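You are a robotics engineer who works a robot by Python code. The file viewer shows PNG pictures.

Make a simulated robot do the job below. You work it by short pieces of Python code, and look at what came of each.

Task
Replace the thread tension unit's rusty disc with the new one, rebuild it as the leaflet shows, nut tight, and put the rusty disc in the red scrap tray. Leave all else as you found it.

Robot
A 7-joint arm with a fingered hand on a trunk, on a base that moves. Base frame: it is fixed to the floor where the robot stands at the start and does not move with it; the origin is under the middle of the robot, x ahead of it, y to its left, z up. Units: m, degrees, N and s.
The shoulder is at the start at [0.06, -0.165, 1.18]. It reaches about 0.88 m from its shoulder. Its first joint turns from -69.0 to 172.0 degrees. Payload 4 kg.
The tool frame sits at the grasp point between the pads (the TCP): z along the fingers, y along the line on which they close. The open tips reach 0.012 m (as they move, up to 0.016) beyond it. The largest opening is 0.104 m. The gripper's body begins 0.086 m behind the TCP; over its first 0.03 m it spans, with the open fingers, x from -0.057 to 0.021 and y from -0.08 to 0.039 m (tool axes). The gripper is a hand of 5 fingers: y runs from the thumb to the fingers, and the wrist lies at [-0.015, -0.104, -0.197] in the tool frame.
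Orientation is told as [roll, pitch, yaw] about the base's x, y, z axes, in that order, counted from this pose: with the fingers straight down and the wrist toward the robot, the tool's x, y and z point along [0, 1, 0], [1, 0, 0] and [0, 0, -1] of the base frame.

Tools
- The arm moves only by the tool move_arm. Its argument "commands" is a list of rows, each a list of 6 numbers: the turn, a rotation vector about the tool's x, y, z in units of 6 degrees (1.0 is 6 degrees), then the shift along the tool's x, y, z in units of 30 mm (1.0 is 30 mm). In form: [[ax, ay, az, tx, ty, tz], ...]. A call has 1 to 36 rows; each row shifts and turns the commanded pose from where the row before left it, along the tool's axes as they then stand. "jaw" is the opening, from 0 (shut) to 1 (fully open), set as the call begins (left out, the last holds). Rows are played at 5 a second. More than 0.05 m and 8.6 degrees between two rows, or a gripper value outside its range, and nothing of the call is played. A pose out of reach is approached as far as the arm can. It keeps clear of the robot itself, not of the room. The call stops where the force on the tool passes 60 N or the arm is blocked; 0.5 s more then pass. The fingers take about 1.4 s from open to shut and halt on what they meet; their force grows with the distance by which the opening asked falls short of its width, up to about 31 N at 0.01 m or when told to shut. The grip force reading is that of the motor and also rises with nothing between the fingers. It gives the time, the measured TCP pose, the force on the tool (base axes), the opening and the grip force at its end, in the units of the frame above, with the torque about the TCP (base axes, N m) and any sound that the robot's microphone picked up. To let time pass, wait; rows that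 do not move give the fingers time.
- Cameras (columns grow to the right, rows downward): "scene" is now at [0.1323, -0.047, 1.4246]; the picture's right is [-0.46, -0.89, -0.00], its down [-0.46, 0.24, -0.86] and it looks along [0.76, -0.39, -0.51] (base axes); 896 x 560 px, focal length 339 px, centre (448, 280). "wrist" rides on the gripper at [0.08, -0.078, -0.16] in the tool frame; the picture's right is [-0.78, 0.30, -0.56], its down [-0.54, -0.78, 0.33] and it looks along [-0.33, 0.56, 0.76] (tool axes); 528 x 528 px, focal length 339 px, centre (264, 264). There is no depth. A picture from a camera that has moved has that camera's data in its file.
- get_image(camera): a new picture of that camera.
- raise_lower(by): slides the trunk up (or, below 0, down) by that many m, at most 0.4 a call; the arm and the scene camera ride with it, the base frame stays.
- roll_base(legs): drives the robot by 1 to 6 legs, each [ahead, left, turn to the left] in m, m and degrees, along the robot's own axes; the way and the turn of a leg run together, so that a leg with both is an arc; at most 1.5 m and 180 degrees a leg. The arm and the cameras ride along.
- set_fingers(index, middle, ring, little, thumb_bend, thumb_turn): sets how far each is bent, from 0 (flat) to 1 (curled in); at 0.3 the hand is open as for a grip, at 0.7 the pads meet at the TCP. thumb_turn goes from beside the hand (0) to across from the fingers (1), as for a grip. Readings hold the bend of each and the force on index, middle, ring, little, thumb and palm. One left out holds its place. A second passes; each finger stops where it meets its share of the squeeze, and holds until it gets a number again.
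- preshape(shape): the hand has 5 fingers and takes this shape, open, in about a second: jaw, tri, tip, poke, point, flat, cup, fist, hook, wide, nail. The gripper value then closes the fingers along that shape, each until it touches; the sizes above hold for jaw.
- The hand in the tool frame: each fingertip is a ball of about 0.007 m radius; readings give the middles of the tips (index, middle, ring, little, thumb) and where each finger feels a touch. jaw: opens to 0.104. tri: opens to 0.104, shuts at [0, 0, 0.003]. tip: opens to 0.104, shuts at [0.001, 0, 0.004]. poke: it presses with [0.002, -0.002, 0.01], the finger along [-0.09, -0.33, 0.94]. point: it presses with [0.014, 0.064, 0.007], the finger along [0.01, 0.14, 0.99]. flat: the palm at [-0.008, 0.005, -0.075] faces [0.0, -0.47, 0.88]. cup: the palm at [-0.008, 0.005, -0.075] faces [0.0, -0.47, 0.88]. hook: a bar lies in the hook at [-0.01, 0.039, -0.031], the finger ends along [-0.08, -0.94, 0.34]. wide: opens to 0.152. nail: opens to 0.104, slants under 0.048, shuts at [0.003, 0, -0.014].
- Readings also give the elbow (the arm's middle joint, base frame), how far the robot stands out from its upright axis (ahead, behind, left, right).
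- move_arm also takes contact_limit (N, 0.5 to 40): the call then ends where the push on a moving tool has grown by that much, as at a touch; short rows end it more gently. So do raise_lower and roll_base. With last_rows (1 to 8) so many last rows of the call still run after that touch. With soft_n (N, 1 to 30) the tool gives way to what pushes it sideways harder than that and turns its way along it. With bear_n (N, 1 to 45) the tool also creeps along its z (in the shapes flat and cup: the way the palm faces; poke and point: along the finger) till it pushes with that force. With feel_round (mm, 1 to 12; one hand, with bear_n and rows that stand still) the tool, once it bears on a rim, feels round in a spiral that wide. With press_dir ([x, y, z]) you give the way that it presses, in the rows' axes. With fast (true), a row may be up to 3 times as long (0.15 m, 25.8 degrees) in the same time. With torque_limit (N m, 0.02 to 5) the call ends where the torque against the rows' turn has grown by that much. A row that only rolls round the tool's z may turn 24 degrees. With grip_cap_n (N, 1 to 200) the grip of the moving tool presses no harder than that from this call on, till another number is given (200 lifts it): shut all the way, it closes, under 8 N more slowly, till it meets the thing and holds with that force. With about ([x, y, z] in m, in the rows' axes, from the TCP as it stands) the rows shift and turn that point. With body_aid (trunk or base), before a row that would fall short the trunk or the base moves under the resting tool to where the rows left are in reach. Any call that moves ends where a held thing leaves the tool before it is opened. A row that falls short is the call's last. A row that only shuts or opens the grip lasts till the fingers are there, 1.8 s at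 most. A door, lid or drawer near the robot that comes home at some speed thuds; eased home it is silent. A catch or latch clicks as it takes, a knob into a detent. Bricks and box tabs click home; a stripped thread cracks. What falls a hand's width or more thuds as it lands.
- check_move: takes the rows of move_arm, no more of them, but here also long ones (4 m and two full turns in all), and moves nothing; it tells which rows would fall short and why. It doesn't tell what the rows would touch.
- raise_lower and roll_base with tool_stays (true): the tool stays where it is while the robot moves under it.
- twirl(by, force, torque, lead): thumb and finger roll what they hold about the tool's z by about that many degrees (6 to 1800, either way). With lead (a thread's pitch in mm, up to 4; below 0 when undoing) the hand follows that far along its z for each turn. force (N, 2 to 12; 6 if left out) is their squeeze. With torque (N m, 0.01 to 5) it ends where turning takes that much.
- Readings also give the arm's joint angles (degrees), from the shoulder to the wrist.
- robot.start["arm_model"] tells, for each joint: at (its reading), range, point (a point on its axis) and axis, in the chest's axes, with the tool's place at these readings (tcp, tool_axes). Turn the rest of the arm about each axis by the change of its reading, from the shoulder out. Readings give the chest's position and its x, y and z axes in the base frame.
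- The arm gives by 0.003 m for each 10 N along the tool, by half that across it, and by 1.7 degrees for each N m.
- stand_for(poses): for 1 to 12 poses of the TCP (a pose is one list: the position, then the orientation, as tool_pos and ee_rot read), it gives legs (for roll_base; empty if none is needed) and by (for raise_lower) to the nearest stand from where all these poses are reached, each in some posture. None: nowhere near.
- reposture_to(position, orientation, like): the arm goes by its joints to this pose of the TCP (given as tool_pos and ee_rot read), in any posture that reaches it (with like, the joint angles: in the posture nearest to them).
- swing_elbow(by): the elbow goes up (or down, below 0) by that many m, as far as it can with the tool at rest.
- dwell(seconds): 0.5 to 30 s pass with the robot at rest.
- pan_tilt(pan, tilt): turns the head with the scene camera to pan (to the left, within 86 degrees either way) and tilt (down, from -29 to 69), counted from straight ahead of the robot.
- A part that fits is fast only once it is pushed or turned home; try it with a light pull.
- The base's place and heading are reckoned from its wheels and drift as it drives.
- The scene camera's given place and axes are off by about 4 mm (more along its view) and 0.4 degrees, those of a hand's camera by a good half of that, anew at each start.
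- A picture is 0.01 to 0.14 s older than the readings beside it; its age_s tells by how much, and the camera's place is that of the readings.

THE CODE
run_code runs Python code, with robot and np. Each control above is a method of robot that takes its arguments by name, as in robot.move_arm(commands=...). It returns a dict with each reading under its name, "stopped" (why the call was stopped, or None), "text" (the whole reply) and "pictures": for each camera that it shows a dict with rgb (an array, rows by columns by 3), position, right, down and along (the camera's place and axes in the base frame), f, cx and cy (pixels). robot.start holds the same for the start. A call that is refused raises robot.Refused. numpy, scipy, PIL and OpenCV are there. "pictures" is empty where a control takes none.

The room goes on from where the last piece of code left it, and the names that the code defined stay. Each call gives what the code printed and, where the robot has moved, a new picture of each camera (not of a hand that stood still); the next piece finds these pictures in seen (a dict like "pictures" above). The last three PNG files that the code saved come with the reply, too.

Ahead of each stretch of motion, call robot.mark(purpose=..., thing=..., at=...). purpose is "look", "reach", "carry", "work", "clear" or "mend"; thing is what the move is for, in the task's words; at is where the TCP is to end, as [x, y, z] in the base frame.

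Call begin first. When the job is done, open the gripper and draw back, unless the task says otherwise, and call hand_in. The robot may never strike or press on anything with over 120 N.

Request:
begin()

```text
The code runs in /workdir/runs/start0.
time: 0.0
tool_pos: [0.3495, -0.386, 1.0731]
ee_rot: [0.1, 0.1, 0.0]
wrist_force: [-0.7, 0.8, 0.0]
moment: [0.03, 0.01, 0.01]
width: 0.1037
grasp_force: 0.0
shape: jaw
bend: [0.3, 0.3, 0.3, 0.3, 0.3, 0.97]
finger forces: [0.0, 0.0, 0.1, 0.0, 0.0, 0.0]
fingertips: [[0.006, 0.0577, 0.0035], [-0.011, 0.0591, 0.0037], [-0.0273, 0.0593, 0.0003], [-0.0434, 0.0568, -0.0191], [-0.0005, -0.0593, 0.0018]]
joint angles: [-9.5, 61.3, 52.7, 130.9, 76.5, -104.3, 16.9]
elbow: [0.0445, -0.4714, 1.0331]
trunk travel left (down, up): [-0.675, 0.235]
robot x, y, heading: [-0.0031, 0.0044, 0.2]
stands out: [0.426, 0.24, 0.24, 0.545]
chest position: [-0.0001, -0.0039, 1.1789]
chest axes: [[1.0, 0.0, -0.0008], [0.0, 1.0, 0.0038], [0.0008, -0.0038, 1.0]]
head pan, tilt: [-27.1, 30.8]
at 0 s; pictures: scene, wrist
```

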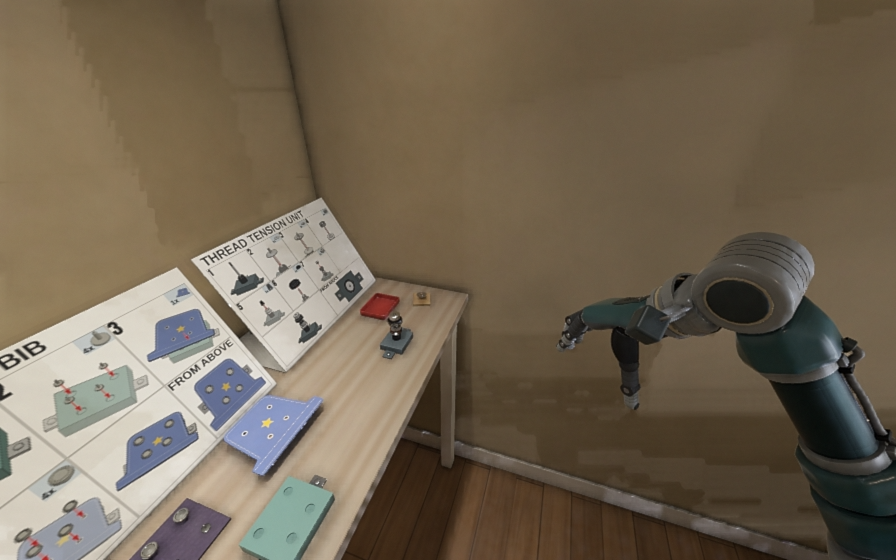

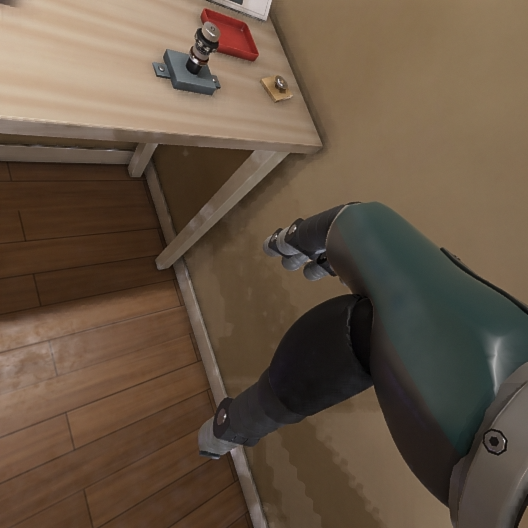

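```python
from PIL import Image
import cv2, json
s=robot.start
for k,v in s.items():
    if k!='pictures': print(k,':',v)
for c,p in s['pictures'].items():
    print(c,{k:v for k,v in p.items() if k!='rgb'})
def crop(p,box,sc,name):
    im=Image.fromarray(p['rgb'] if isinstance(p,dict) else p).crop(box)
    im=im.resize((int(im.width*sc),int(im.height*sc)),Image.BICUBIC); im.save(name)
crop(s['pictures']['scene'],(180,180,480,400),4,'a.png')
crop(s['pictures']['wrist'],(130,0,330,130),6,'b.png')
print([m for m in dir(robot) if not m.startswith('_')])
```

```text
stopped : None
text : time: 0.0
tool_pos: [0.3495, -0.386, 1.0731]
ee_rot: [0.1, 0.1, 0.0]
wrist_force: [-0.7, 0.8, 0.0]
moment: [0.03, 0.01, 0.01]
width: 0.1037
grasp_force: 0.0
shape: jaw
bend: [0.3, 0.3, 0.3, 0.3, 0.3, 0.97]
finger forces: [0.0, 0.0, 0.1, 0.0, 0.0, 0.0]
fingertips: [[0.006, 0.0577, 0.0035], [-0.011, 0.0591, 0.0037], [-0.0273, 0.0593, 0.0003], [-0.0434, 0.0568, -0.0191], [-0.0005, -0.0593, 0.0018]]
joint angles: [-9.5, 61.3, 52.7, 130.9, 76.5, -104.3, 16.9]
elbow: [0.0445, -0.4714, 1.0331]
trunk travel left (down, up): [-0.675, 0.235]
robot x, y, heading: [-0.0031, 0.0044, 0.2]
stands out: [0.426, 0.24, 0.24, 0.545]
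chest position: [-0.0001, -0.0039, 1.1789]
chest axes: [[1.0, 0.0, -0.0008], [0.0, 1.0, 0.0038], [0.0008, -0.0038, 1.0]]
head pan, tilt: [-27.1, 30.8]
time : 0.0
tool_pos : [0.3495, -0.386, 1.0731]
ee_rot : [0.1, 0.1, 0.0]
wrist_force : [-0.7, 0.8, 0.0]
moment : [0.03, 0.01, 0.01]
width : 0.1037
grasp_force : 0.0
shape : jaw
bend : [0.3, 0.3, 0.3, 0.3, 0.3, 0.97]
finger forces : [0.0, 0.0, 0.1, 0.0, 0.0, 0.0]
fingertips : [[0.006, 0.0577, 0.0035], [-0.011, 0.0591, 0.0037], [-0.0273, 0.0593, 0.0003], [-0.0434, 0.0568, -0.0191], [-0.0005, -0.0593, 0.0018]]
joint angles : [-9.5, 61.3, 52.7, 130.9, 76.5, -104.3, 16.9]
elbow : [0.0445, -0.4714, 1.0331]
trunk travel left (down, up) : [-0.675, 0.235]
robot x, y, heading : [-0.0031, 0.0044, 0.2]
stands out : [0.426, 0.24, 0.24, 0.545]
chest position : [-0.0001, -0.0039, 1.1789]
chest axes : [[1.0, 0.0, -0.0008], [0.0, 1.0, 0.0038], [0.0008, -0.0038, 1.0]]
head pan, tilt : [-27.1, 30.8]
arm_model : {'at': [-9.54, 61.26, 52.72, 130.86, 76.54, -104.32, 16.94], 'range': [[-66.0, 170.0], [-23.0, 147.0], [-147.0, 147.0], [2.0, 144.0], [-164.0, 164.0], [-115.0, 115.0], [-172.0, 172.0]], 'point': [[0.0591, -0.0905, 0.0003], [0.0591, -0.1605, 0.0006], [0.051, -0.2501, -0.0475], [0.0463, -0.4668, -0.1477], [0.115, -0.4557, -0.0699], [0.2435, -0.3932, 0.0941], [0.2767, -0.3935, 0.0502]], 'axis': [[0.0, -1.0, 0.0038], [-0.9863, 0.0006, 0.165], [-0.0794, -0.8786, -0.4708], [-0.6971, -0.2887, 0.6563], [0.5908, 0.2872, 0.7539], [0.2328, -0.9554, 0.1816], [0.6023, -0.005, -0.7982]], 'slides': [False, False, False, False, False, False, False], 'tcp': [0.3481, -0.3794, -0.1031], 'tool_axes': [[-0.0002, 1.0, -0.0064], [1.0, 0.0002, 0.0007], [0.0007, -0.0064, -1.0]]}
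scene {'position': array([ 0.1323, -0.047 ,  1.4246]), 'right': array([-0.4557, -0.8901, -0.003 ]), 'down': array([-0.4559,  0.2363, -0.8581]), 'along': array([ 0.7645, -0.3897, -0.5135]), 'f': 339.2, 'cx': 448.0, 'cy': 280.0, 'age_s': 0.085}
wrist {'position': array([ 0.2736, -0.3083,  1.2338]), 'right': array([ 0.2975, -0.7764,  0.5556]), 'down': array([-0.7764, -0.5354, -0.3325]), 'along': array([ 0.5556, -0.3324, -0.7621]), 'f': 339.1, 'cx': 264.0, 'cy': 264.0, 'age_s': 0.098}
['Refused', 'start']
at 0 s; pictures: a.png, b.png
```

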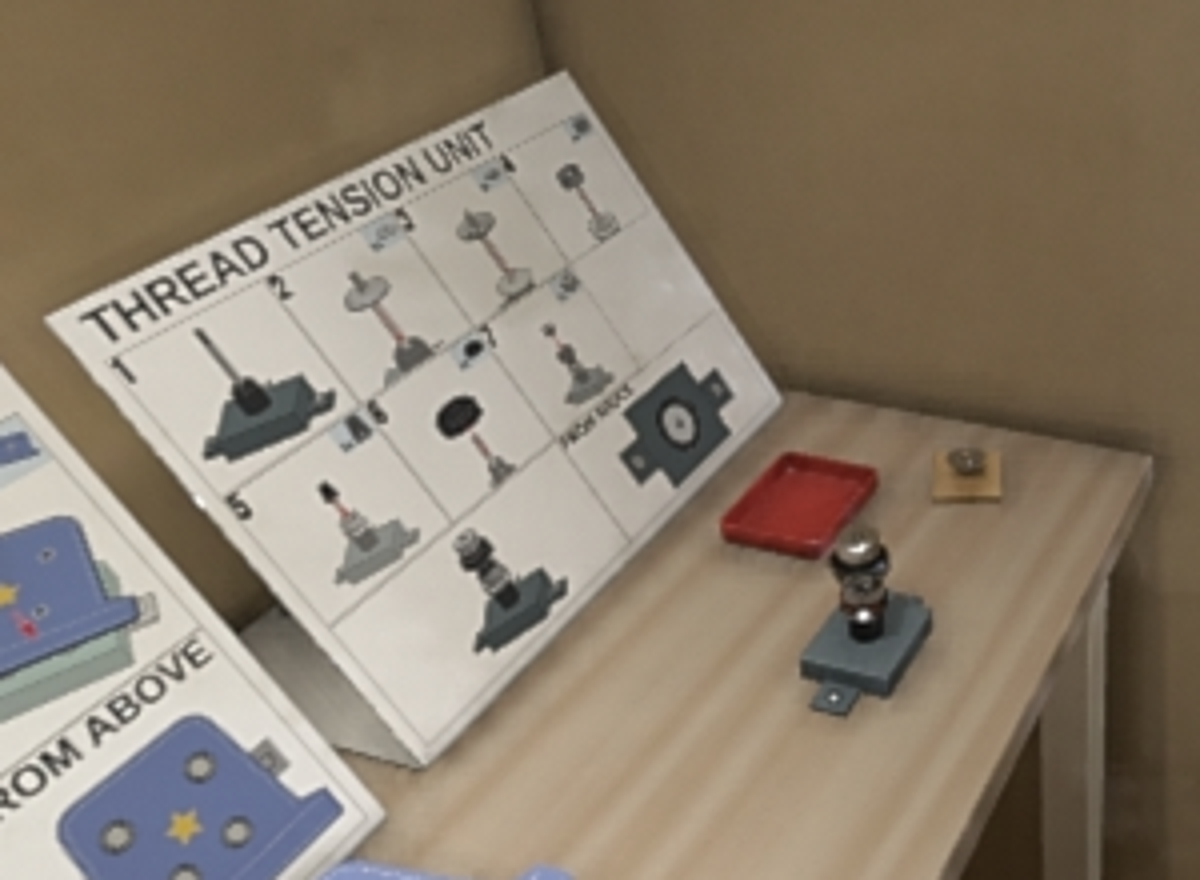

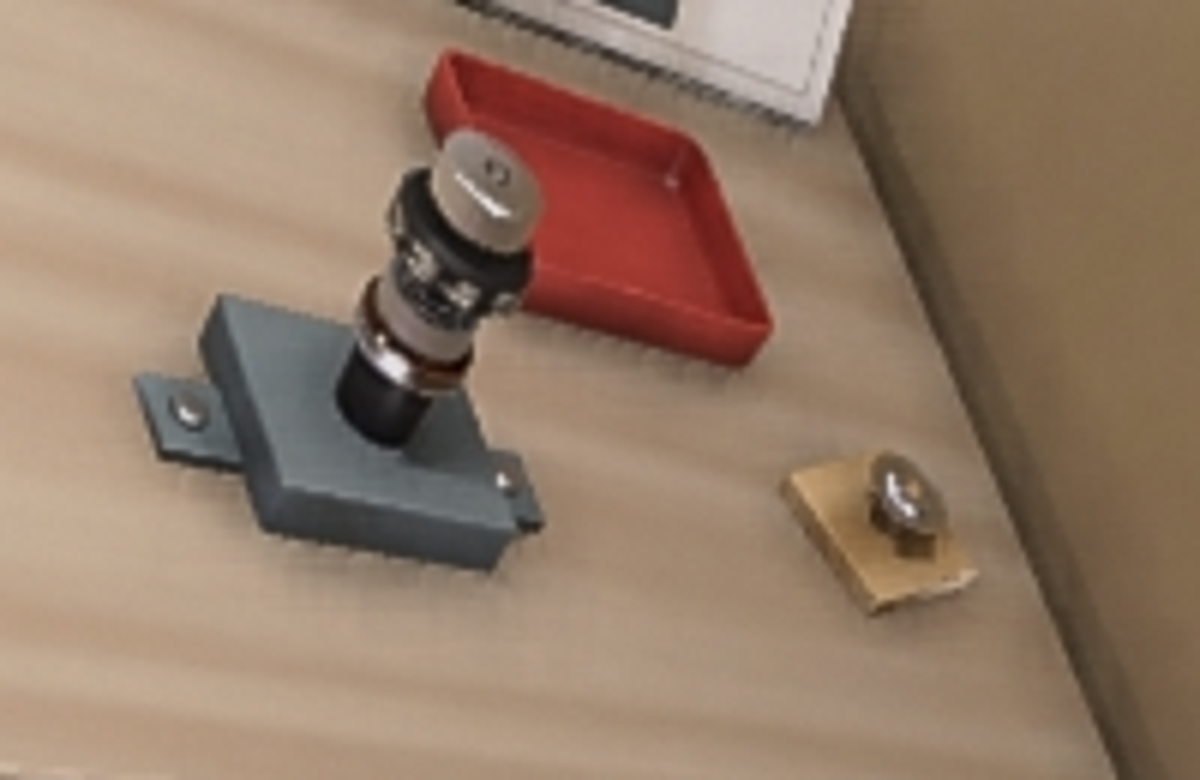

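```python
def ray(p,u,v):
    d=np.array(p['along'])+np.array(p['right'])*(u-p['cx'])/p['f']+np.array(p['down'])*(v-p['cy'])/p['f']
    return np.array(p['position']),d/np.linalg.norm(d)
def tri(*obs):
    A=np.zeros((3,3));b=np.zeros(3);R=[]
    for p,u,v in obs:
        o,d=ray(p,u,v);M=np.eye(3)-np.outer(d,d);A+=M;b+=M@o;R.append((o,M))
    x=np.linalg.solve(A,b)
    return x,[round(float(np.linalg.norm(M@(x-o))),4) for o,M in R]
def onz(p,u,v,z):
    o,d=ray(p,u,v);return o+d*(z-o[2])/d[2]
def proj(p,x):
    d=np.array(x)-np.array(p['position']);z=d@np.array(p['along'])
    return np.array([p['cx']+p['f']*(d@np.array(p['right']))/z,p['cy']+p['f']*(d@np.array(p['down']))/z])
np.set_printoptions(precision=4,suppress=True,linewidth=160)
S0=s['pictures']['scene'];W0=s['pictures']['wrist']
def A(x,y): return (S0,180+x/4-.0,180+y/4-.0)
def B(x,y): return (W0,130+x/6,y/6)
print('nut',tri(A(857,538),B(497,175)))
print('disc',tri(A(967,458),B(912,490)))
print('screwL',tri(A(835,698),B(187,410)))
print('tray corner',tri(A(878,470),B(770,322)))
print('table corner',tri(A(1152,457),(W0,322,146)))
print('leaflet corner',tri(A(783,402),B(820,122)))
```

```text
nut (array([ 0.7825, -0.2321,  0.933 ]), [0.0018, 0.0018])
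disc (array([ 0.9288, -0.3645,  0.8651]), [0.0017, 0.0017])
screwL (array([ 0.7467, -0.1977,  0.8483]), [0.0022, 0.0022])
tray corner (array([ 0.9446, -0.2995,  0.8648]), [0.0016, 0.0016])
table corner (array([ 0.8942, -0.5055,  0.8426]), [0.0008, 0.0008])
leaflet corner (array([ 1.1048, -0.2732,  0.8456]), [0.0017, 0.0017])
at 0 s; pictures: none, as the robot has not moved
```

```python
z=0.845
for n,(u,v) in dict(corner=(468,294),edge1=(400,430),edge2=(336,558),backR=(378,278),leafL=(285,372),leafR=(375,280),bibR=(276,385),green=(285,520),blue=(275,430)).items(): print(n,onz(S0,u,v,z))
for n,(u,v) in dict(edge=(0,120),corner=(322,146),edgeR=(270,10)).items(): print(n,onz(W0,u,v,z))
print(tri(A(567,70),A(567,70)) if 0 else '')
def topview(p,z,x0,x1,y0,y1,res=0.001):
    xs=np.arange(x1,x0,-res);ys=np.arange(y1,y0,-res)
    X,Y=np.meshgrid(xs,ys,indexing='ij')
    D=np.stack([X,Y,np.full_like(X,z)],-1)-np.array(p['position'])
    Z=D@np.array(p['along']);U=p['cx']+p['f']*(D@np.array(p['right']))/Z-.5;V=p['cy']+p['f']*(D@np.array(p['down']))/Z-.5
    return cv2.remap(p['rgb'],U.astype('f4'),V.astype('f4'),cv2.INTER_CUBIC)
Image.fromarray(topview(S0,z,0.2,1.3,-0.7,0.5)).save('a.png')
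```

```text
corner [ 0.891  -0.5035  0.845 ]
edge1 [ 0.5397 -0.1504  0.845 ]
edge2 [ 0.3904 -0.0003  0.845 ]
backR [ 1.1153 -0.2837  0.845 ]
leafL [0.8014 0.0325 0.845 ]
leafR [ 1.1071 -0.2709  0.845 ]
bibR [0.7692 0.0535 0.845 ]
green [0.4746 0.0593 0.845 ]
blue [0.6494 0.0627 0.845 ]
edge [ 0.5149 -0.124   0.845 ]
corner [ 0.8918 -0.505   0.845 ]
edgeR [ 1.1563 -0.2659  0.845 ]
at 0 s; pictures: a.png
```

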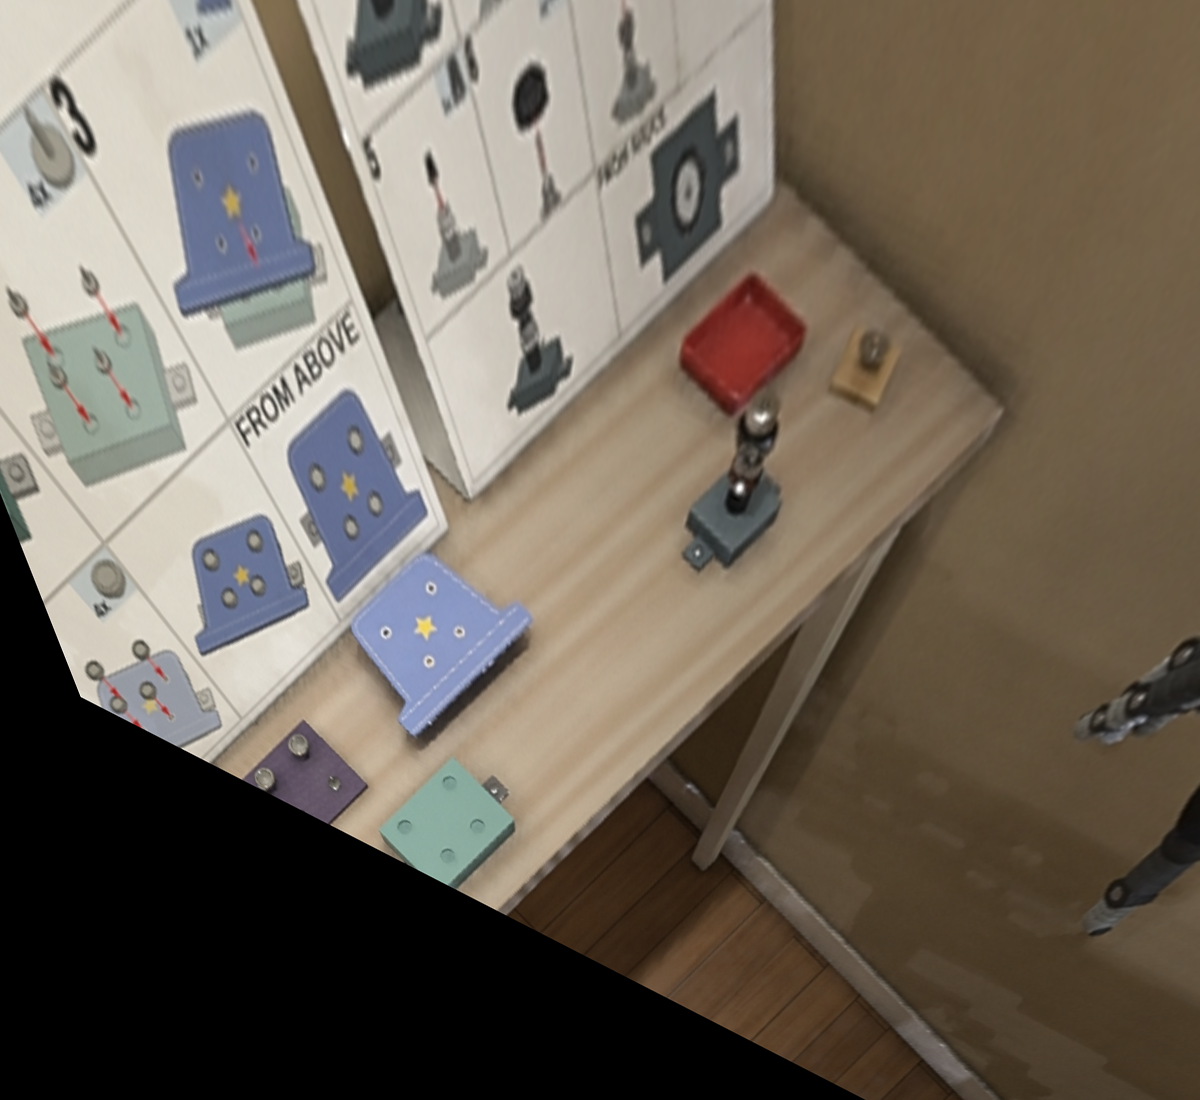

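```python
from scipy.spatial.transform import Rotation as Rot
from scipy.optimize import least_squares
ea=np.array([1,1,0])/2**.5; el=np.array([-1,1,0])/2**.5
def al(x): return np.array([np.dot(x,ea),np.dot(x,el),x[2]])
def xyz(a,l,z): return a*ea+l*el+np.array([0,0,z])
for uv in [(460,457),(600,499),(760,548)]: print('floor/wall',al(onz(S0,*uv,0)))
for uv in [(170,262),(215,420),(250,520)]: print('floor/wall W',al(onz(W0,*uv,0)))
print('leg',al(onz(S0,447,467,0)),al(onz(W0,160,268,0)))
am=s['arm_model']
R0=np.array([[0,1,0],[1,0,0],[0,0,-1.]]).T
def Rof(rpy): return Rot.from_euler('xyz',rpy,degrees=True).as_matrix()@R0
def rpyof(R): return Rot.from_matrix(R@R0.T).as_euler('xyz',degrees=True)
def fk(q):
    R=np.eye(3);t=np.zeros(3);pts=[]
    for i in range(7):
        p=np.array(am['point'][i]);ax=np.array(am['axis'][i]);ax/=np.linalg.norm(ax)
        pts.append(R@p+t)
        Ri=Rot.from_rotvec(ax*np.radians(q[i]-am['at'][i])).as_matrix()
        t=R@(p-Ri@p)+t;R=R@Ri
    return R@np.array(am['tcp'])+t,R@np.array(am['tool_axes']).T,pts
rg=np.array(am['range'])
def ik(p,R,q0,base):
    bx,by,bh,cz=base
    Rb=Rot.from_euler('z',bh,degrees=True).as_matrix();o=np.array([bx,by,cz])
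    pc=Rb.T@(np.array(p)-o);Rc=Rb.T@R
    def f(q):
        P,RR,_=fk(q)
        return np.r_[(P-pc)*100,Rot.from_matrix(RR@Rc.T).as_rotvec()*30,(q-q0)*0.0005]
    r=least_squares(f,np.clip(q0,rg[:,0]+1,rg[:,1]-1),bounds=(rg[:,0],rg[:,1]))
    P,RR,pts=fk(r.x)
    return r.x,np.linalg.norm(P-pc),Rb@pts[3]+o
q0=np.array(am['at'])
for (a,l,h,cz) in [(-0.02,-0.35,10,1.18),(-0.02,-0.40,25,1.18),(-0.02,-0.40,25,1.1),(-0.02,-0.45,45,1.18)]:
    b=xyz(a,l,0);print('base',b,h,cz)
    for n,p in dict(unit=[0.7825,-0.232,0.93],unithi=[0.7825,-0.232,1.0],disc=[0.929,-0.3645,0.865],tray=[0.955,-0.243,0.87],park=xyz(0.36,-0.58,0.85)).items():
        for yaw in (10,30):
            q,e,elb=ik(p,Rof([0,0,yaw]),q0,(b[0],b[1],h,cz));print('  ',n,yaw,q.round(0),round(e,4),al(elb).round(2))
```

```text
floor/wall [ 0.2831 -0.9738  0.    ]
floor/wall [-0.2884 -0.9768  0.    ]
floor/wall [-0.814  -0.9761 -0.    ]
floor/wall W [ 0.3226 -0.9762  0.    ]
floor/wall W [-0.2972 -0.9566  0.    ]
floor/wall W [-0.6539 -0.9687  0.    ]
leg [ 0.3234 -0.9143  0.    ] [ 0.3058 -0.9293  0.    ]
base [ 0.2333 -0.2616  0.    ] 10 1.18
   unit 10 [  34.   14.  -26.  114.   12. -104.   31.] 0.0 [ 0.06 -0.69  0.92]
   unit 30 [ 33.  17. -22. 113.  27. -98.  13.] 0.0 [ 0.04 -0.71  0.92]
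   unithi 10 [-66. 141.  64. 115.  64. -64.  84.] 0.0 [ 0.03 -0.83  1.29]
   unithi 30 [  43.   17.  -22.  113.   32. -107.   16.] 0.0 [ 0.08 -0.73  0.96]
   disc 10 [ 37.  20. -12.  82.  21. -79.   9.] 0.0 [ 0.04 -0.73  0.94]
   disc 30 [ 39.  22. -10.  77.  35. -78. -14.] 0.0 [ 0.04 -0.74  0.95]
   tray 10 [ 46.   7. -19.  70.  10. -77.  15.] 0.0 [ 0.13 -0.69  0.96]
   tray 30 [ 48.   9. -16.  67.  25. -75.  -8.] 0.0 [ 0.12 -0.71  0.97]
   park 10 [  17.    6.  -41.  122.   -8. -102.   39.] 0.0 [ 0.01 -0.6   0.86]
   park 30 [ 16.  10. -36. 123.   6. -95.  21.] 0.0 [-0.   -0.62  0.86]
base [ 0.2687 -0.297   0.    ] 25 1.18
   unit 10 [  26.   25.  -19.  126.   12. -111.   40.] 0.0 [ 0.08 -0.75  0.91]
   unit 30 [  23.   29.  -14.  126.   27. -102.   24.] 0.0 [ 0.05 -0.77  0.91]
   unithi 10 [-62. 126.  61. 127.  61. -74.  93.] 0.0 [ 0.07 -0.89  1.27]
   unithi 30 [-60. 120.  58. 127.  64. -60.  70.] 0.0 [ 0.04 -0.9   1.26]
   disc 10 [ 21.  35.  -2. 100.  25. -83.  20.] 0.0 [ 0.02 -0.79  0.93]
   disc 30 [ 21.  38.   1.  96.  40. -79.  -1.] 0.0 [ 0.02 -0.81  0.94]
   tray 10 [ 35.  22. -12.  89.  12. -85.  24.] 0.0 [ 0.12 -0.75  0.93]
   tray 30 [ 34.  24. -10.  87.  27. -80.   3.] 0.0 [ 0.11 -0.77  0.94]
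   park 10 [  12.   12.  -37.  130.  -13. -109.   48.] 0.0 [ 0.04 -0.66  0.86]
   park 30 [  9.  16. -31. 132.   1. -99.  31.] 0.0 [ 0.02 -0.67  0.86]
base [ 0.2687 -0.297   0.    ] 25 1.1
   unit 10 [-61. 126.  61. 127.  63. -75.  92.] 0.0 [ 0.07 -0.89  1.2 ]
   unit 30 [-58. 120.  59. 127.  65. -60.  69.] 0.0 [ 0.03 -0.9   1.19]
   unithi 10 [-50. 127.  62. 124.  75. -77.  86.] 0.0 [ 0.05 -0.88  1.23]
   unithi 30 [-49. 121.  60. 124.  78. -65.  62.] 0.0 [ 0.02 -0.89  1.22]
   disc 10 [ 29.  39.  -3. 103.  29. -94.  22.] 0.0 [ 0.05 -0.82  0.88]
   disc 30 [ 29.  41.   0.  99.  44. -89.   2.] 0.0 [ 0.04 -0.83  0.89]
   tray 10 [ 43.  24. -14.  92.  16. -95.  25.] 0.0 [ 0.15 -0.78  0.88]
   tray 30 [ 42.  26. -11.  90.  30. -90.   6.] 0.0 [ 0.14 -0.79  0.89]
   park 10 [  59.   34.  -71.  135.   33. -115.   94.] 0.0 [ 0.16 -0.82  0.96]
   park 30 [  24.   17.  -33.  137.   10. -115.   37.] 0.0 [ 0.09 -0.71  0.81]
base [ 0.3041 -0.3323  0.    ] 45 1.18
   unit 10 [  10.   41.   -4.  139.   18. -115.   56.] 0.0 [ 0.1  -0.83  0.93]
   unit 30 [   2.   44.    5.  139.   32. -101.   40.] 0.0 [ 0.07 -0.85  0.94]
   unithi 10 [  31.   62.  -19.  140.   45. -115.   77.] 0.0 [ 0.14 -0.91  1.05]
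   unithi 30 [  17.   50.    5.  140.   43. -112.   45.] 0.0 [ 0.12 -0.87  0.98]
   disc 10 [-13.  45.  26. 115.  30. -82.  34.] 0.0 [ 0.   -0.86  0.95]
   disc 30 [-16.  46.  31. 111.  46. -75.  11.] 0.0 [-0.01 -0.86  0.96]
   tray 10 [ 14.  40.   3. 106.  19. -89.  38.] 0.0 [ 0.12 -0.83  0.93]
   tray 30 [ 10.  43.   7. 104.  34. -80.  18.] 0.0 [ 0.1  -0.85  0.94]
   park 10 [   3.   17.  -28.  138.  -19. -115.   56.] 0.0 [ 0.07 -0.7   0.85]
   park 30 [  -1.   23.  -23.  141.   -4. -103.   43.] 0.0 [ 0.05 -0.74  0.87]
at 0 s; pictures: none, as the robot has not moved
```

```python
robot.mark(purpose="reach",thing="thread tension unit",at=[0.657,-0.535,1.073])
c,sn=np.cos(np.radians(7.5)),np.sin(np.radians(7.5))
d=np.array([0.218,-0.254])
r=robot.roll_base(legs=[[float(c*d[0]+sn*d[1]),float(-sn*d[0]+c*d[1]),15]])
print(r['text'])
robot.mark(purpose="look",thing="thread tension unit and leaflet",at=r['tool_pos'])
r=robot.pan_tilt(pan=-10,tilt=42)
print(r['text'])
```

```text
time: 2.9
tool_pos: [0.6524, -0.5347, 1.0745]
ee_rot: [0.1, 0.1, 15.3]
wrist_force: [0.2, -0.6, 0.5]
moment: [-0.01, 0.01, -0.01]
width: 0.1037
grasp_force: 0.0
shape: jaw
bend: [0.3, 0.3, 0.3, 0.3, 0.3, 0.97]
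finger forces: [0.0, 0.0, 0.1, 0.0, 0.1, 0.0]
fingertips: [[0.006, 0.0577, 0.0035], [-0.011, 0.0591, 0.0037], [-0.0273, 0.0593, 0.0003], [-0.0434, 0.0568, -0.0191], [-0.0005, -0.0593, 0.0018]]
joint angles: [-9.5, 61.2, 52.7, 130.8, 76.6, -104.4, 16.9]
elbow: [0.3794, -0.693, 1.0306]
trunk travel left (down, up): [-0.675, 0.235]
robot x, y, heading: [0.2124, -0.2538, 15.0]
stands out: [0.426, 0.24, 0.24, 0.545]
chest position: [0.2144, -0.257, 1.1805]
chest axes: [[0.965, 0.2622, -0.0009], [-0.2622, 0.965, 0.004], [0.0019, -0.0036, 1.0]]
head pan, tilt: [-27.1, 30.8]
time: 4.1
tool_pos: [0.6525, -0.5347, 1.0747]
ee_rot: [0.0, 0.1, 15.3]
wrist_force: [-0.1, -0.2, 0.7]
moment: [-0.01, 0.01, -0.02]
width: 0.1037
grasp_force: 0.0
shape: jaw
bend: [0.3, 0.3, 0.3, 0.3, 0.3, 0.97]
finger forces: [0.0, 0.0, 0.0, 0.1, 0.0, 0.1]
fingertips: [[0.006, 0.0577, 0.0035], [-0.011, 0.0591, 0.0037], [-0.0273, 0.0593, 0.0003], [-0.0434, 0.0568, -0.0191], [-0.0005, -0.0593, 0.0018]]
joint angles: [-9.5, 61.2, 52.8, 130.8, 76.6, -104.4, 16.9]
elbow: [0.3796, -0.6963, 1.0281]
trunk travel left (down, up): [-0.675, 0.235]
robot x, y, heading: [0.2126, -0.2541, 15.0]
stands out: [0.426, 0.24, 0.24, 0.545]
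chest position: [0.2145, -0.2571, 1.1805]
chest axes: [[0.965, 0.2623, -0.0008], [-0.2623, 0.965, 0.0038], [0.0018, -0.0035, 1.0]]
head pan, tilt: [-10.1, 41.9]
at 4 s; pictures: scene, wrist
```

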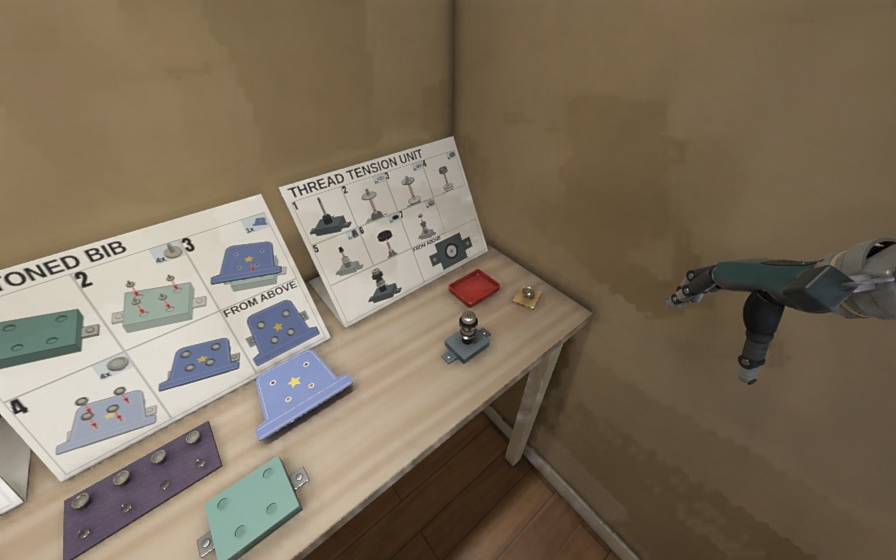

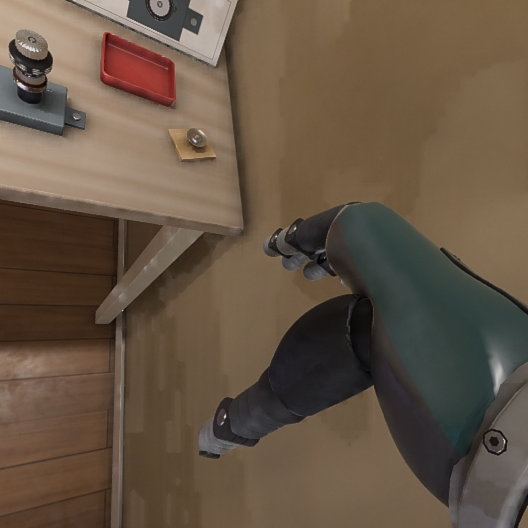

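```python
S1=seen['scene'];W1=seen['wrist']
crop(S1,(270,125,510,335),5,'a.png')
crop(W1,(0,15,110,145),8,'b.png')
crop(W1,(150,110,240,180),10,'c.png')
```

```text
at 4 s; pictures: a.png, b.png, c.png
```

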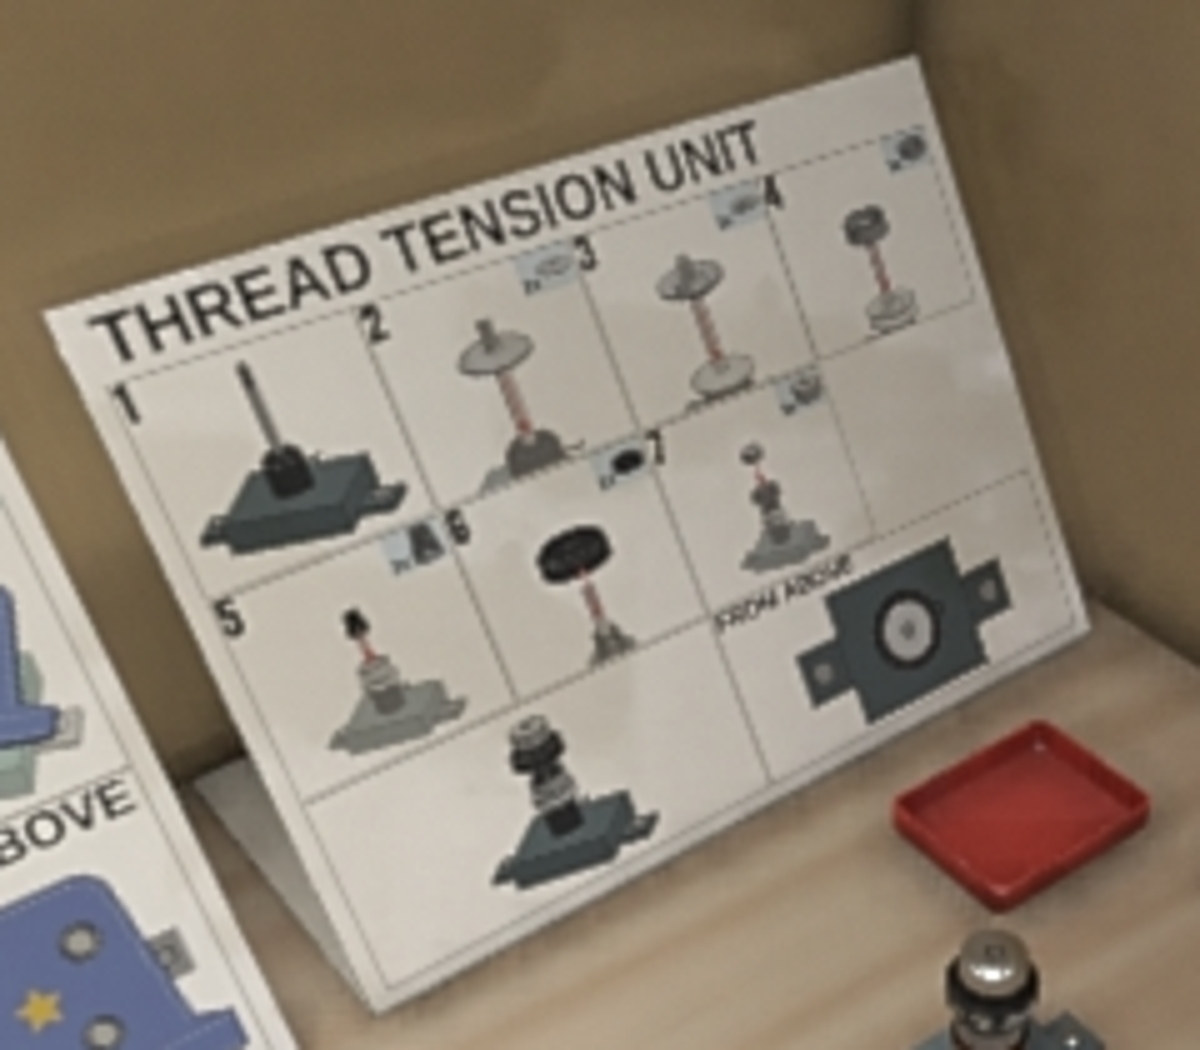

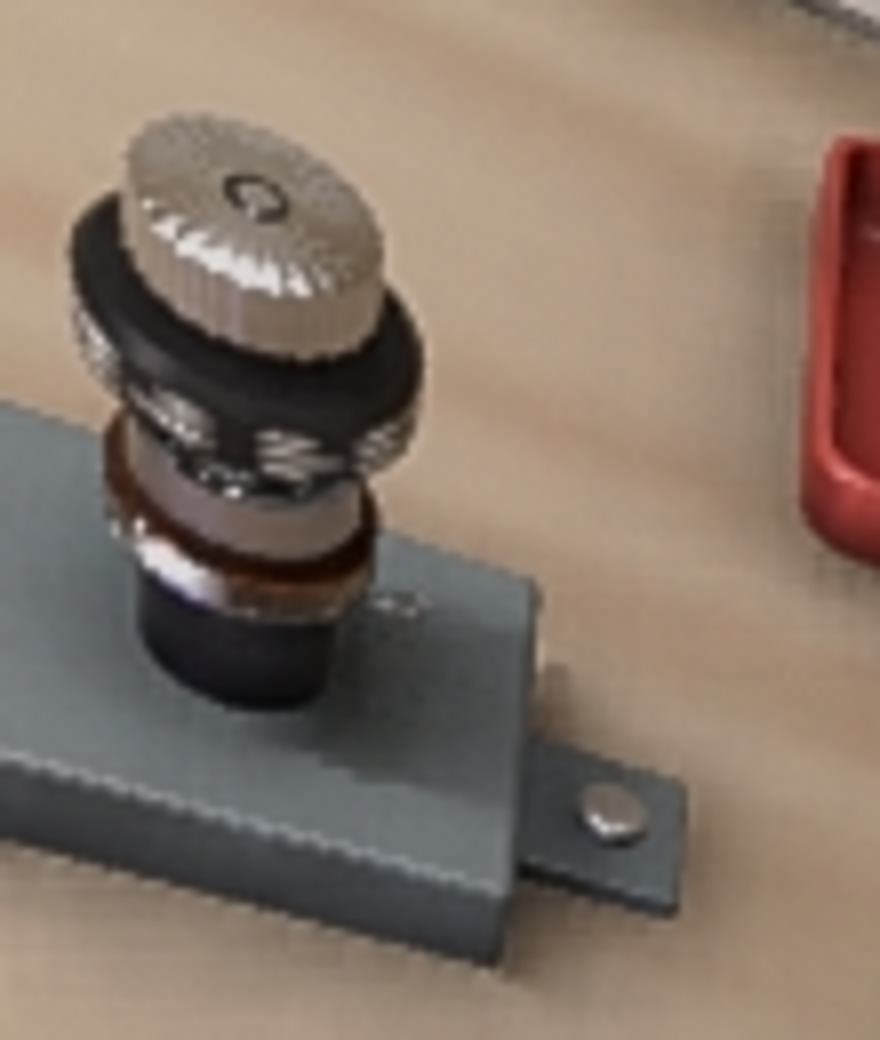

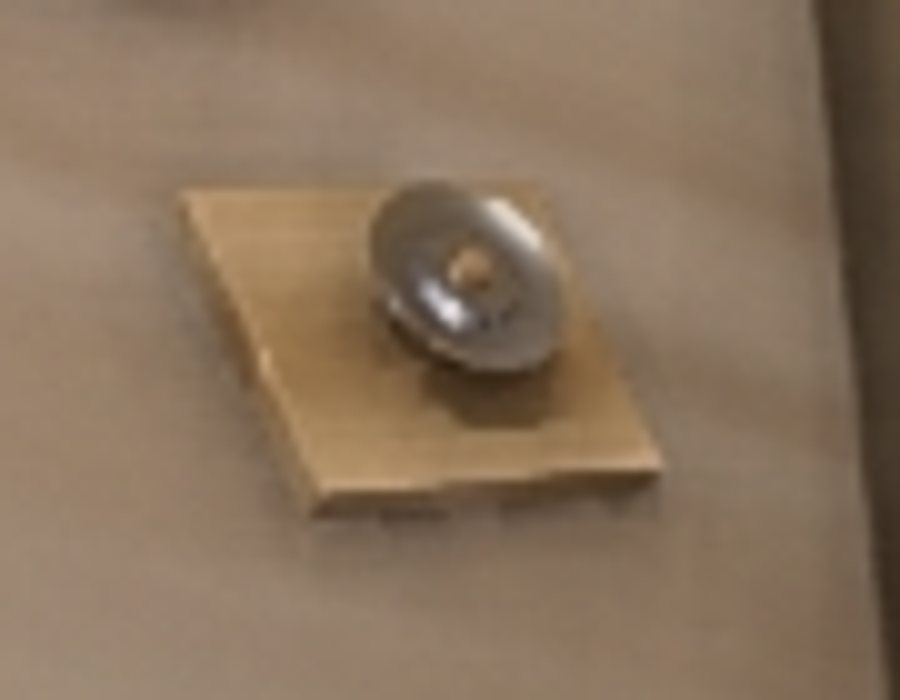

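```python
def A1(x,y): return (S1,270+x/5,125+y/5)
def B1(x,y): return (W1,x/8,15+y/8)
def C1(x,y): return (W1,150+x/10,110+y/10)
print('nut',tri(A1(996,950),B1(256,197)),tri(A1(996,950),B1(256,197),A(857,538),B(497,175)))
print('disc',tri(C1(470,265),B(912,490)),tri(C1(470,265),(S1,529,290)))
print('screwR',tri(B1(615,810),A1(1075,1043)))
TL=tri(A1(42,312),A(45,318))[0];TR=tri(A1(917,55),A(567,70))[0];BL=tri(A1(378,1012),A(423,767))[0];BR=tri(A1(1090,630),(W1,217,66))[0]
for c_ in (TL,TR,BL,BR): print(c_,al(c_))
# camera in tool frame
def toolcam(p,pos,rpy):
    R=Rof(rpy)
    return dict(position=R.T@(p['position']-np.array(pos)),right=R.T@p['right'],down=R.T@p['down'],along=R.T@p['along'])
TC=toolcam(W1,r['tool_pos'],r['ee_rot']);print(TC)
def wcam(pos,rpy):
    R=Rof(rpy)
    return dict(position=np.array(pos)+R@TC['position'],right=R@TC['right'],down=R@TC['down'],along=R@TC['along'],f=339.1,cx=264,cy=264)
NUT=np.array([0.7825,-0.232,0.933])
qn=np.array(r['joint angles']);base=(0.2145,-0.2571,15,1.1805)
for pos,rpy in [([0.78,-0.23,1.0],[0,0,45]),([0.80,-0.22,1.02],[0,-20,55]),([0.80,-0.22,1.0],[0,-30,55]),([0.80,-0.2,1.0],[0,-30,45])]:
    w=wcam(pos,rpy);print(pos,rpy,[proj(w,c_).round(0) for c_ in (TL,TR,BL,BR,NUT)],np.linalg.norm(w['position']-(TL+BR)/2))
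    print(ik(pos,Rof(rpy),qn,base))
```

```text
nut (array([ 0.7728, -0.2365,  0.94  ]), [0.0009, 0.0009]) (array([ 0.7769, -0.2333,  0.936 ]), [0.0036, 0.0006, 0.0033, 0.0019])
disc (array([ 0.924 , -0.3654,  0.8687]), [0.001, 0.001]) (array([ 0.9167, -0.3682,  0.8756]), [0.0005, 0.0005])
screwR (array([ 0.8037, -0.2709,  0.8551]), [0.0031, 0.0031])
[0.9132 0.1382 1.1085] [ 0.7435 -0.5481  1.1085]
[ 1.2359 -0.1699  1.1022] [ 0.7538 -0.994   1.1022]
[0.8058 0.0305 0.8392] [ 0.5914 -0.5482  0.8392]
[ 1.0913 -0.2776  0.851 ] [ 0.5754 -0.9679  0.851 ]
{'position': array([ 0.0803, -0.0797, -0.1584]), 'right': array([-0.7774,  0.2958, -0.5552]), 'down': array([-0.5342, -0.7765,  0.3342]), 'along': array([-0.3323,  0.5563,  0.7616])}
[0.78, -0.23, 1.0] [0, 0, 45] [array([ 310., -231.]), array([579., 153.]), array([118., 120.]), array([379., 315.]), array([213., 344.])] 0.4122547319552563
(array([  41.863 ,   24.0267,  -14.8708,  109.8579,   43.8957, -102.8305,    2.692 ]), np.float64(5.642714994123087e-07), array([ 0.5635, -0.4691,  0.9619]))
[0.8, -0.22, 1.02] [0, -20, 55] [array([262.,   4.]), array([495., 252.]), array([ 93., 210.]), array([348., 412.]), array([166., 407.])] 0.43274653491175324
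(array([ 34.0201,  24.7533,  -5.5039, 111.3136,  53.9714, -84.1907, -12.0342]), np.float64(5.242700858196275e-07), array([ 0.5331, -0.4844,  0.9363]))
[0.8, -0.22, 1.0] [0, -30, 55] [array([241.,  38.]), array([470., 259.]), array([ 75., 232.]), array([351., 432.]), array([179., 411.])] 0.43516951660570774
(array([ 24.2063,  23.5514,  -0.8407, 113.4373,  56.7239, -71.7088, -19.0261]), np.float64(4.932591595282178e-07), array([ 0.4897, -0.491 ,  0.9056]))
[0.8, -0.2, 1.0] [0, -30, 45] [array([206.,   4.]), array([441., 233.]), array([ 37., 238.]), array([340., 408.]), array([201., 447.])] 0.42188897702834594
(array([ 23.5886,  21.1323,  -6.1153, 118.3601,  40.4866, -69.7887,  -5.644 ]), np.float64(5.241346483516104e-07), array([ 0.4853, -0.4767,  0.8983]))
at 4 s; pictures: none, as the robot has not moved
```

```python
from scipy.spatial.transform import Slerp
last={'r':r}
def pose():
    r=last['r'];return np.array(r['tool_pos']),Rof(r['ee_rot'])
def rows_for(way,step=0.035,astep=6.5,ease=True,start=None,blend=0.02):
    p,R=start if start is not None else pose()
    P=[p];RR=[R]
    for w in way:
        P.append(np.array(w[0],float));RR.append(RR[-1] if w[1] is None else (Rof(w[1]) if np.ndim(w[1])==1 else w[1]))
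    L=[max(np.linalg.norm(P[i+1]-P[i])/step,np.degrees(Rot.from_matrix(RR[i].T@RR[i+1]).magnitude())/astep,1e-6) for i in range(len(way))]
    cum=np.r_[0,np.cumsum(L)];T=cum[-1]
    if ease and T>2:
        n=int(np.ceil(T+1.3));w=np.ones(n);w[0]=w[-1]=0.4
        if n>5: w[1]=w[-2]=0.85;
        while T/w.sum()>1.05: w=np.insert(w,len(w)//2,1)
    else: w=np.ones(max(1,int(np.ceil(T-1e-6))))
    ts=np.cumsum(w)/w.sum()*T
    sl=Slerp(cum,Rot.from_matrix(RR));P=np.array(P)
    rows=[];pp,Rp=p,R
    for t in ts:
        t=min(t,T);pn=np.array([np.interp(t,cum,P[:,k]) for k in range(3)]);Rn=sl([t]).as_matrix()[0]
        rows.append([float(x) for x in np.r_[np.degrees(Rot.from_matrix(Rp.T@Rn).as_rotvec())/6,Rp.T@(pn-pp)/0.03]]);pp,Rp=pn,Rn
    return rows
def show(r,full=False):
    last['r']=r
    if full: print(r['text']);return r
    print({k:r.get(k) for k in ('time','stopped','tool_pos','ee_rot','wrist_force','moment','width','grasp_force','finger forces','joint angles')},'tips',r['fingertips'][0],r['fingertips'][4])
    known=('time','tool_pos','ee_rot','wrist_force','moment','width','grasp_force','shape','bend','finger forces','fingertips','joint angles','elbow','trunk travel','robot x','stands out','chest','head pan')
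    ex=[l for l in r['text'].split('\n') if not l.startswith(known)]
    if ex: print('  >>',ex)
    return r
def go(way,step=0.035,astep=6.5,ease=True,hold=0,**kw):
    rows=rows_for(way,step,astep,ease)+[[0]*6]*hold
    return show(robot.move_arm(commands=rows,**kw))
tp=xyz(0.43,-0.76,1.02);rp=[0,-12,52]
w=wcam(tp,rp);print(tp,[proj(w,c_).round(0) for c_ in (TL,TR,BL,BR,NUT)])
print(robot.check_move(commands=rows_for([(tp,rp)]))['text'])
robot.mark(purpose="reach",thing="nut of the tension unit (reading the leaflet on the way in)",at=tp.tolist())
show(robot.preshape(shape='tip'),True)
go([(tp,rp)],jaw=0.45)
print(last['r']['text'])
```

```text
[ 0.8415 -0.2333  1.02  ] [array([239., -95.]), array([505., 215.]), array([ 58., 166.]), array([332., 379.]), array([104., 388.])]
every row is in reach
fingertips at the last pose, as now bent (base frame): [[0.871, -0.184, 1.029], [0.885, -0.194, 1.028], [0.898, -0.205, 1.032], [0.906, -0.219, 1.05], [0.805, -0.278, 1.006]]
time: 5.0
tool_pos: [0.6524, -0.5346, 1.0748]
ee_rot: [0.0, 0.1, 15.3]
wrist_force: [-0.2, 0.1, 0.3]
moment: [0.01, 0.01, 0.0]
width: 0.1033
grasp_force: 0.1
shape: tip
bend: [0.31, 0.92, 0.92, 0.92, 0.3, 0.97]
finger forces: [0.1, 0.0, 0.0, 0.0, 0.0, 0.0]
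fingertips: [[0.0006, 0.0583, 0.0018], [-0.0089, -0.0042, -0.0466], [-0.025, -0.0083, -0.0509], [-0.0378, -0.0089, -0.0564], [-0.0005, -0.0593, 0.0018]]
joint angles: [-9.5, 61.2, 52.8, 130.9, 76.6, -104.4, 17.0]
elbow: [0.3796, -0.6963, 1.0281]
trunk travel left (down, up): [-0.675, 0.235]
robot x, y, heading: [0.2126, -0.2541, 15.0]
stands out: [0.416, 0.24, 0.24, 0.545]
chest position: [0.2144, -0.2571, 1.1805]
chest axes: [[0.965, 0.2623, -0.0007], [-0.2623, 0.965, 0.0038], [0.0017, -0.0035, 1.0]]
head pan, tilt: [-10.1, 42.0]
{'time': 8.7, 'stopped': None, 'tool_pos': [0.841, -0.2322, 1.0185], 'ee_rot': [0.3, -12.3, 51.8], 'wrist_force': [0.6, 0.3, 0.1], 'moment': [-0.02, 0.0, 0.0], 'width': 0.0481, 'grasp_force': 0.2, 'finger forces': [0.0, 0.1, 0.0, 0.0, 0.0, 0.1], 'joint angles': [-53.8, 131.2, 41.4, 101.5, 105.5, -18.4, 5.9]} tips [0.0011, 0.0314, 0.004] [0.0007, -0.0315, 0.0028]
  >> ["joints allow a turn about the tool's z of: [0.0, 0.0]"]
time: 8.7
tool_pos: [0.841, -0.2322, 1.0185]
ee_rot: [0.3, -12.3, 51.8]
wrist_force: [0.6, 0.3, 0.1]
moment: [-0.02, 0.0, 0.0]
width: 0.0481
grasp_force: 0.2
shape: tip
bend: [0.51, 0.93, 0.95, 0.96, 0.51, 1.0]
finger forces: [0.0, 0.1, 0.0, 0.0, 0.0, 0.1]
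fingertips: [[0.0011, 0.0314, 0.004], [-0.0091, -0.0033, -0.0466], [-0.0256, -0.0067, -0.0558], [-0.0358, -0.0074, -0.0609], [0.0007, -0.0315, 0.0028]]
joint angles: [-53.8, 131.2, 41.4, 101.5, 105.5, -18.4, 5.9]
elbow: [0.5722, -0.5832, 1.3077]
joints allow a turn about the tool's z of: [0.0, 0.0]
trunk travel left (down, up): [-0.675, 0.235]
robot x, y, heading: [0.2126, -0.2541, 15.0]
stands out: [0.655, 0.24, 0.24, 0.497]
chest position: [0.2163, -0.2557, 1.1806]
chest axes: [[0.965, 0.2623, -0.0026], [-0.2623, 0.965, 0.0029], [0.0032, -0.0021, 1.0]]
head pan, tilt: [-10.1, 42.0]
at 9 s; pictures: scene, wrist
```

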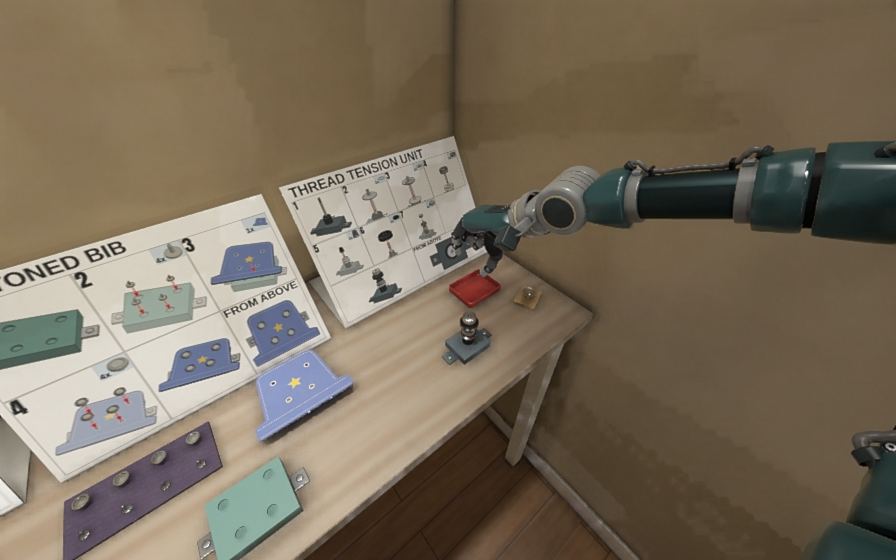

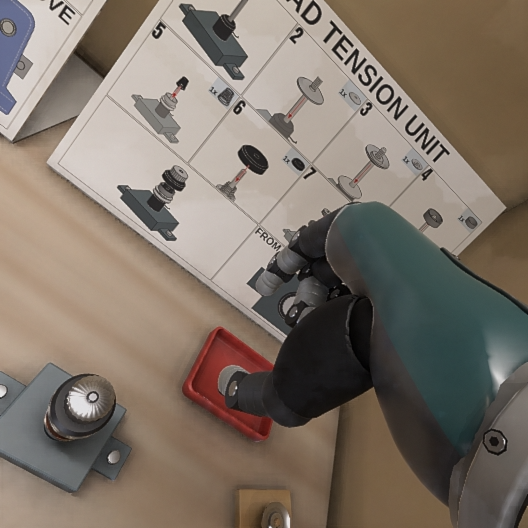

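```python
S2=seen['scene'];W2=seen['wrist']
def avg(cam,n=6):
    ps=[robot.get_image(camera=cam)['pictures'][cam] for _ in range(n)]
    p=dict(ps[-1]);p['rgb']=np.clip(np.mean([q['rgb'].astype('f4') for q in ps],0)+.5,0,255).astype('u1');return p
W2=avg('wrist')
def rect(p,o,ex,ey,w,h,res):
    U,V=np.meshgrid(np.arange(0,w,res),np.arange(0,h,res))
    D=o+U[...,None]*ex+V[...,None]*ey-np.array(p['position'])
    Z=D@np.array(p['along']);u=p['cx']+p['f']*(D@np.array(p['right']))/Z-.5;v=p['cy']+p['f']*(D@np.array(p['down']))/Z-.5
    return cv2.remap(p['rgb'],u.astype('f4'),v.astype('f4'),cv2.INTER_LANCZOS4)
ex=-el;ey=(BL-TL);ey-=ex*(ey@ex);ey/=np.linalg.norm(ey)
Image.fromarray(rect(W2,TL,ex,ey,0.45,0.32,0.00035)).save('a.png')
Image.fromarray(rect(W2,TL+0.1*ex+0.03*ey,ex,ey,0.34,0.11,0.0002)).save('b.png')
crop(W2,(0,350,150,500),7,'c.png')
```

```text
at 9 s; pictures: a.png, b.png, c.png
```

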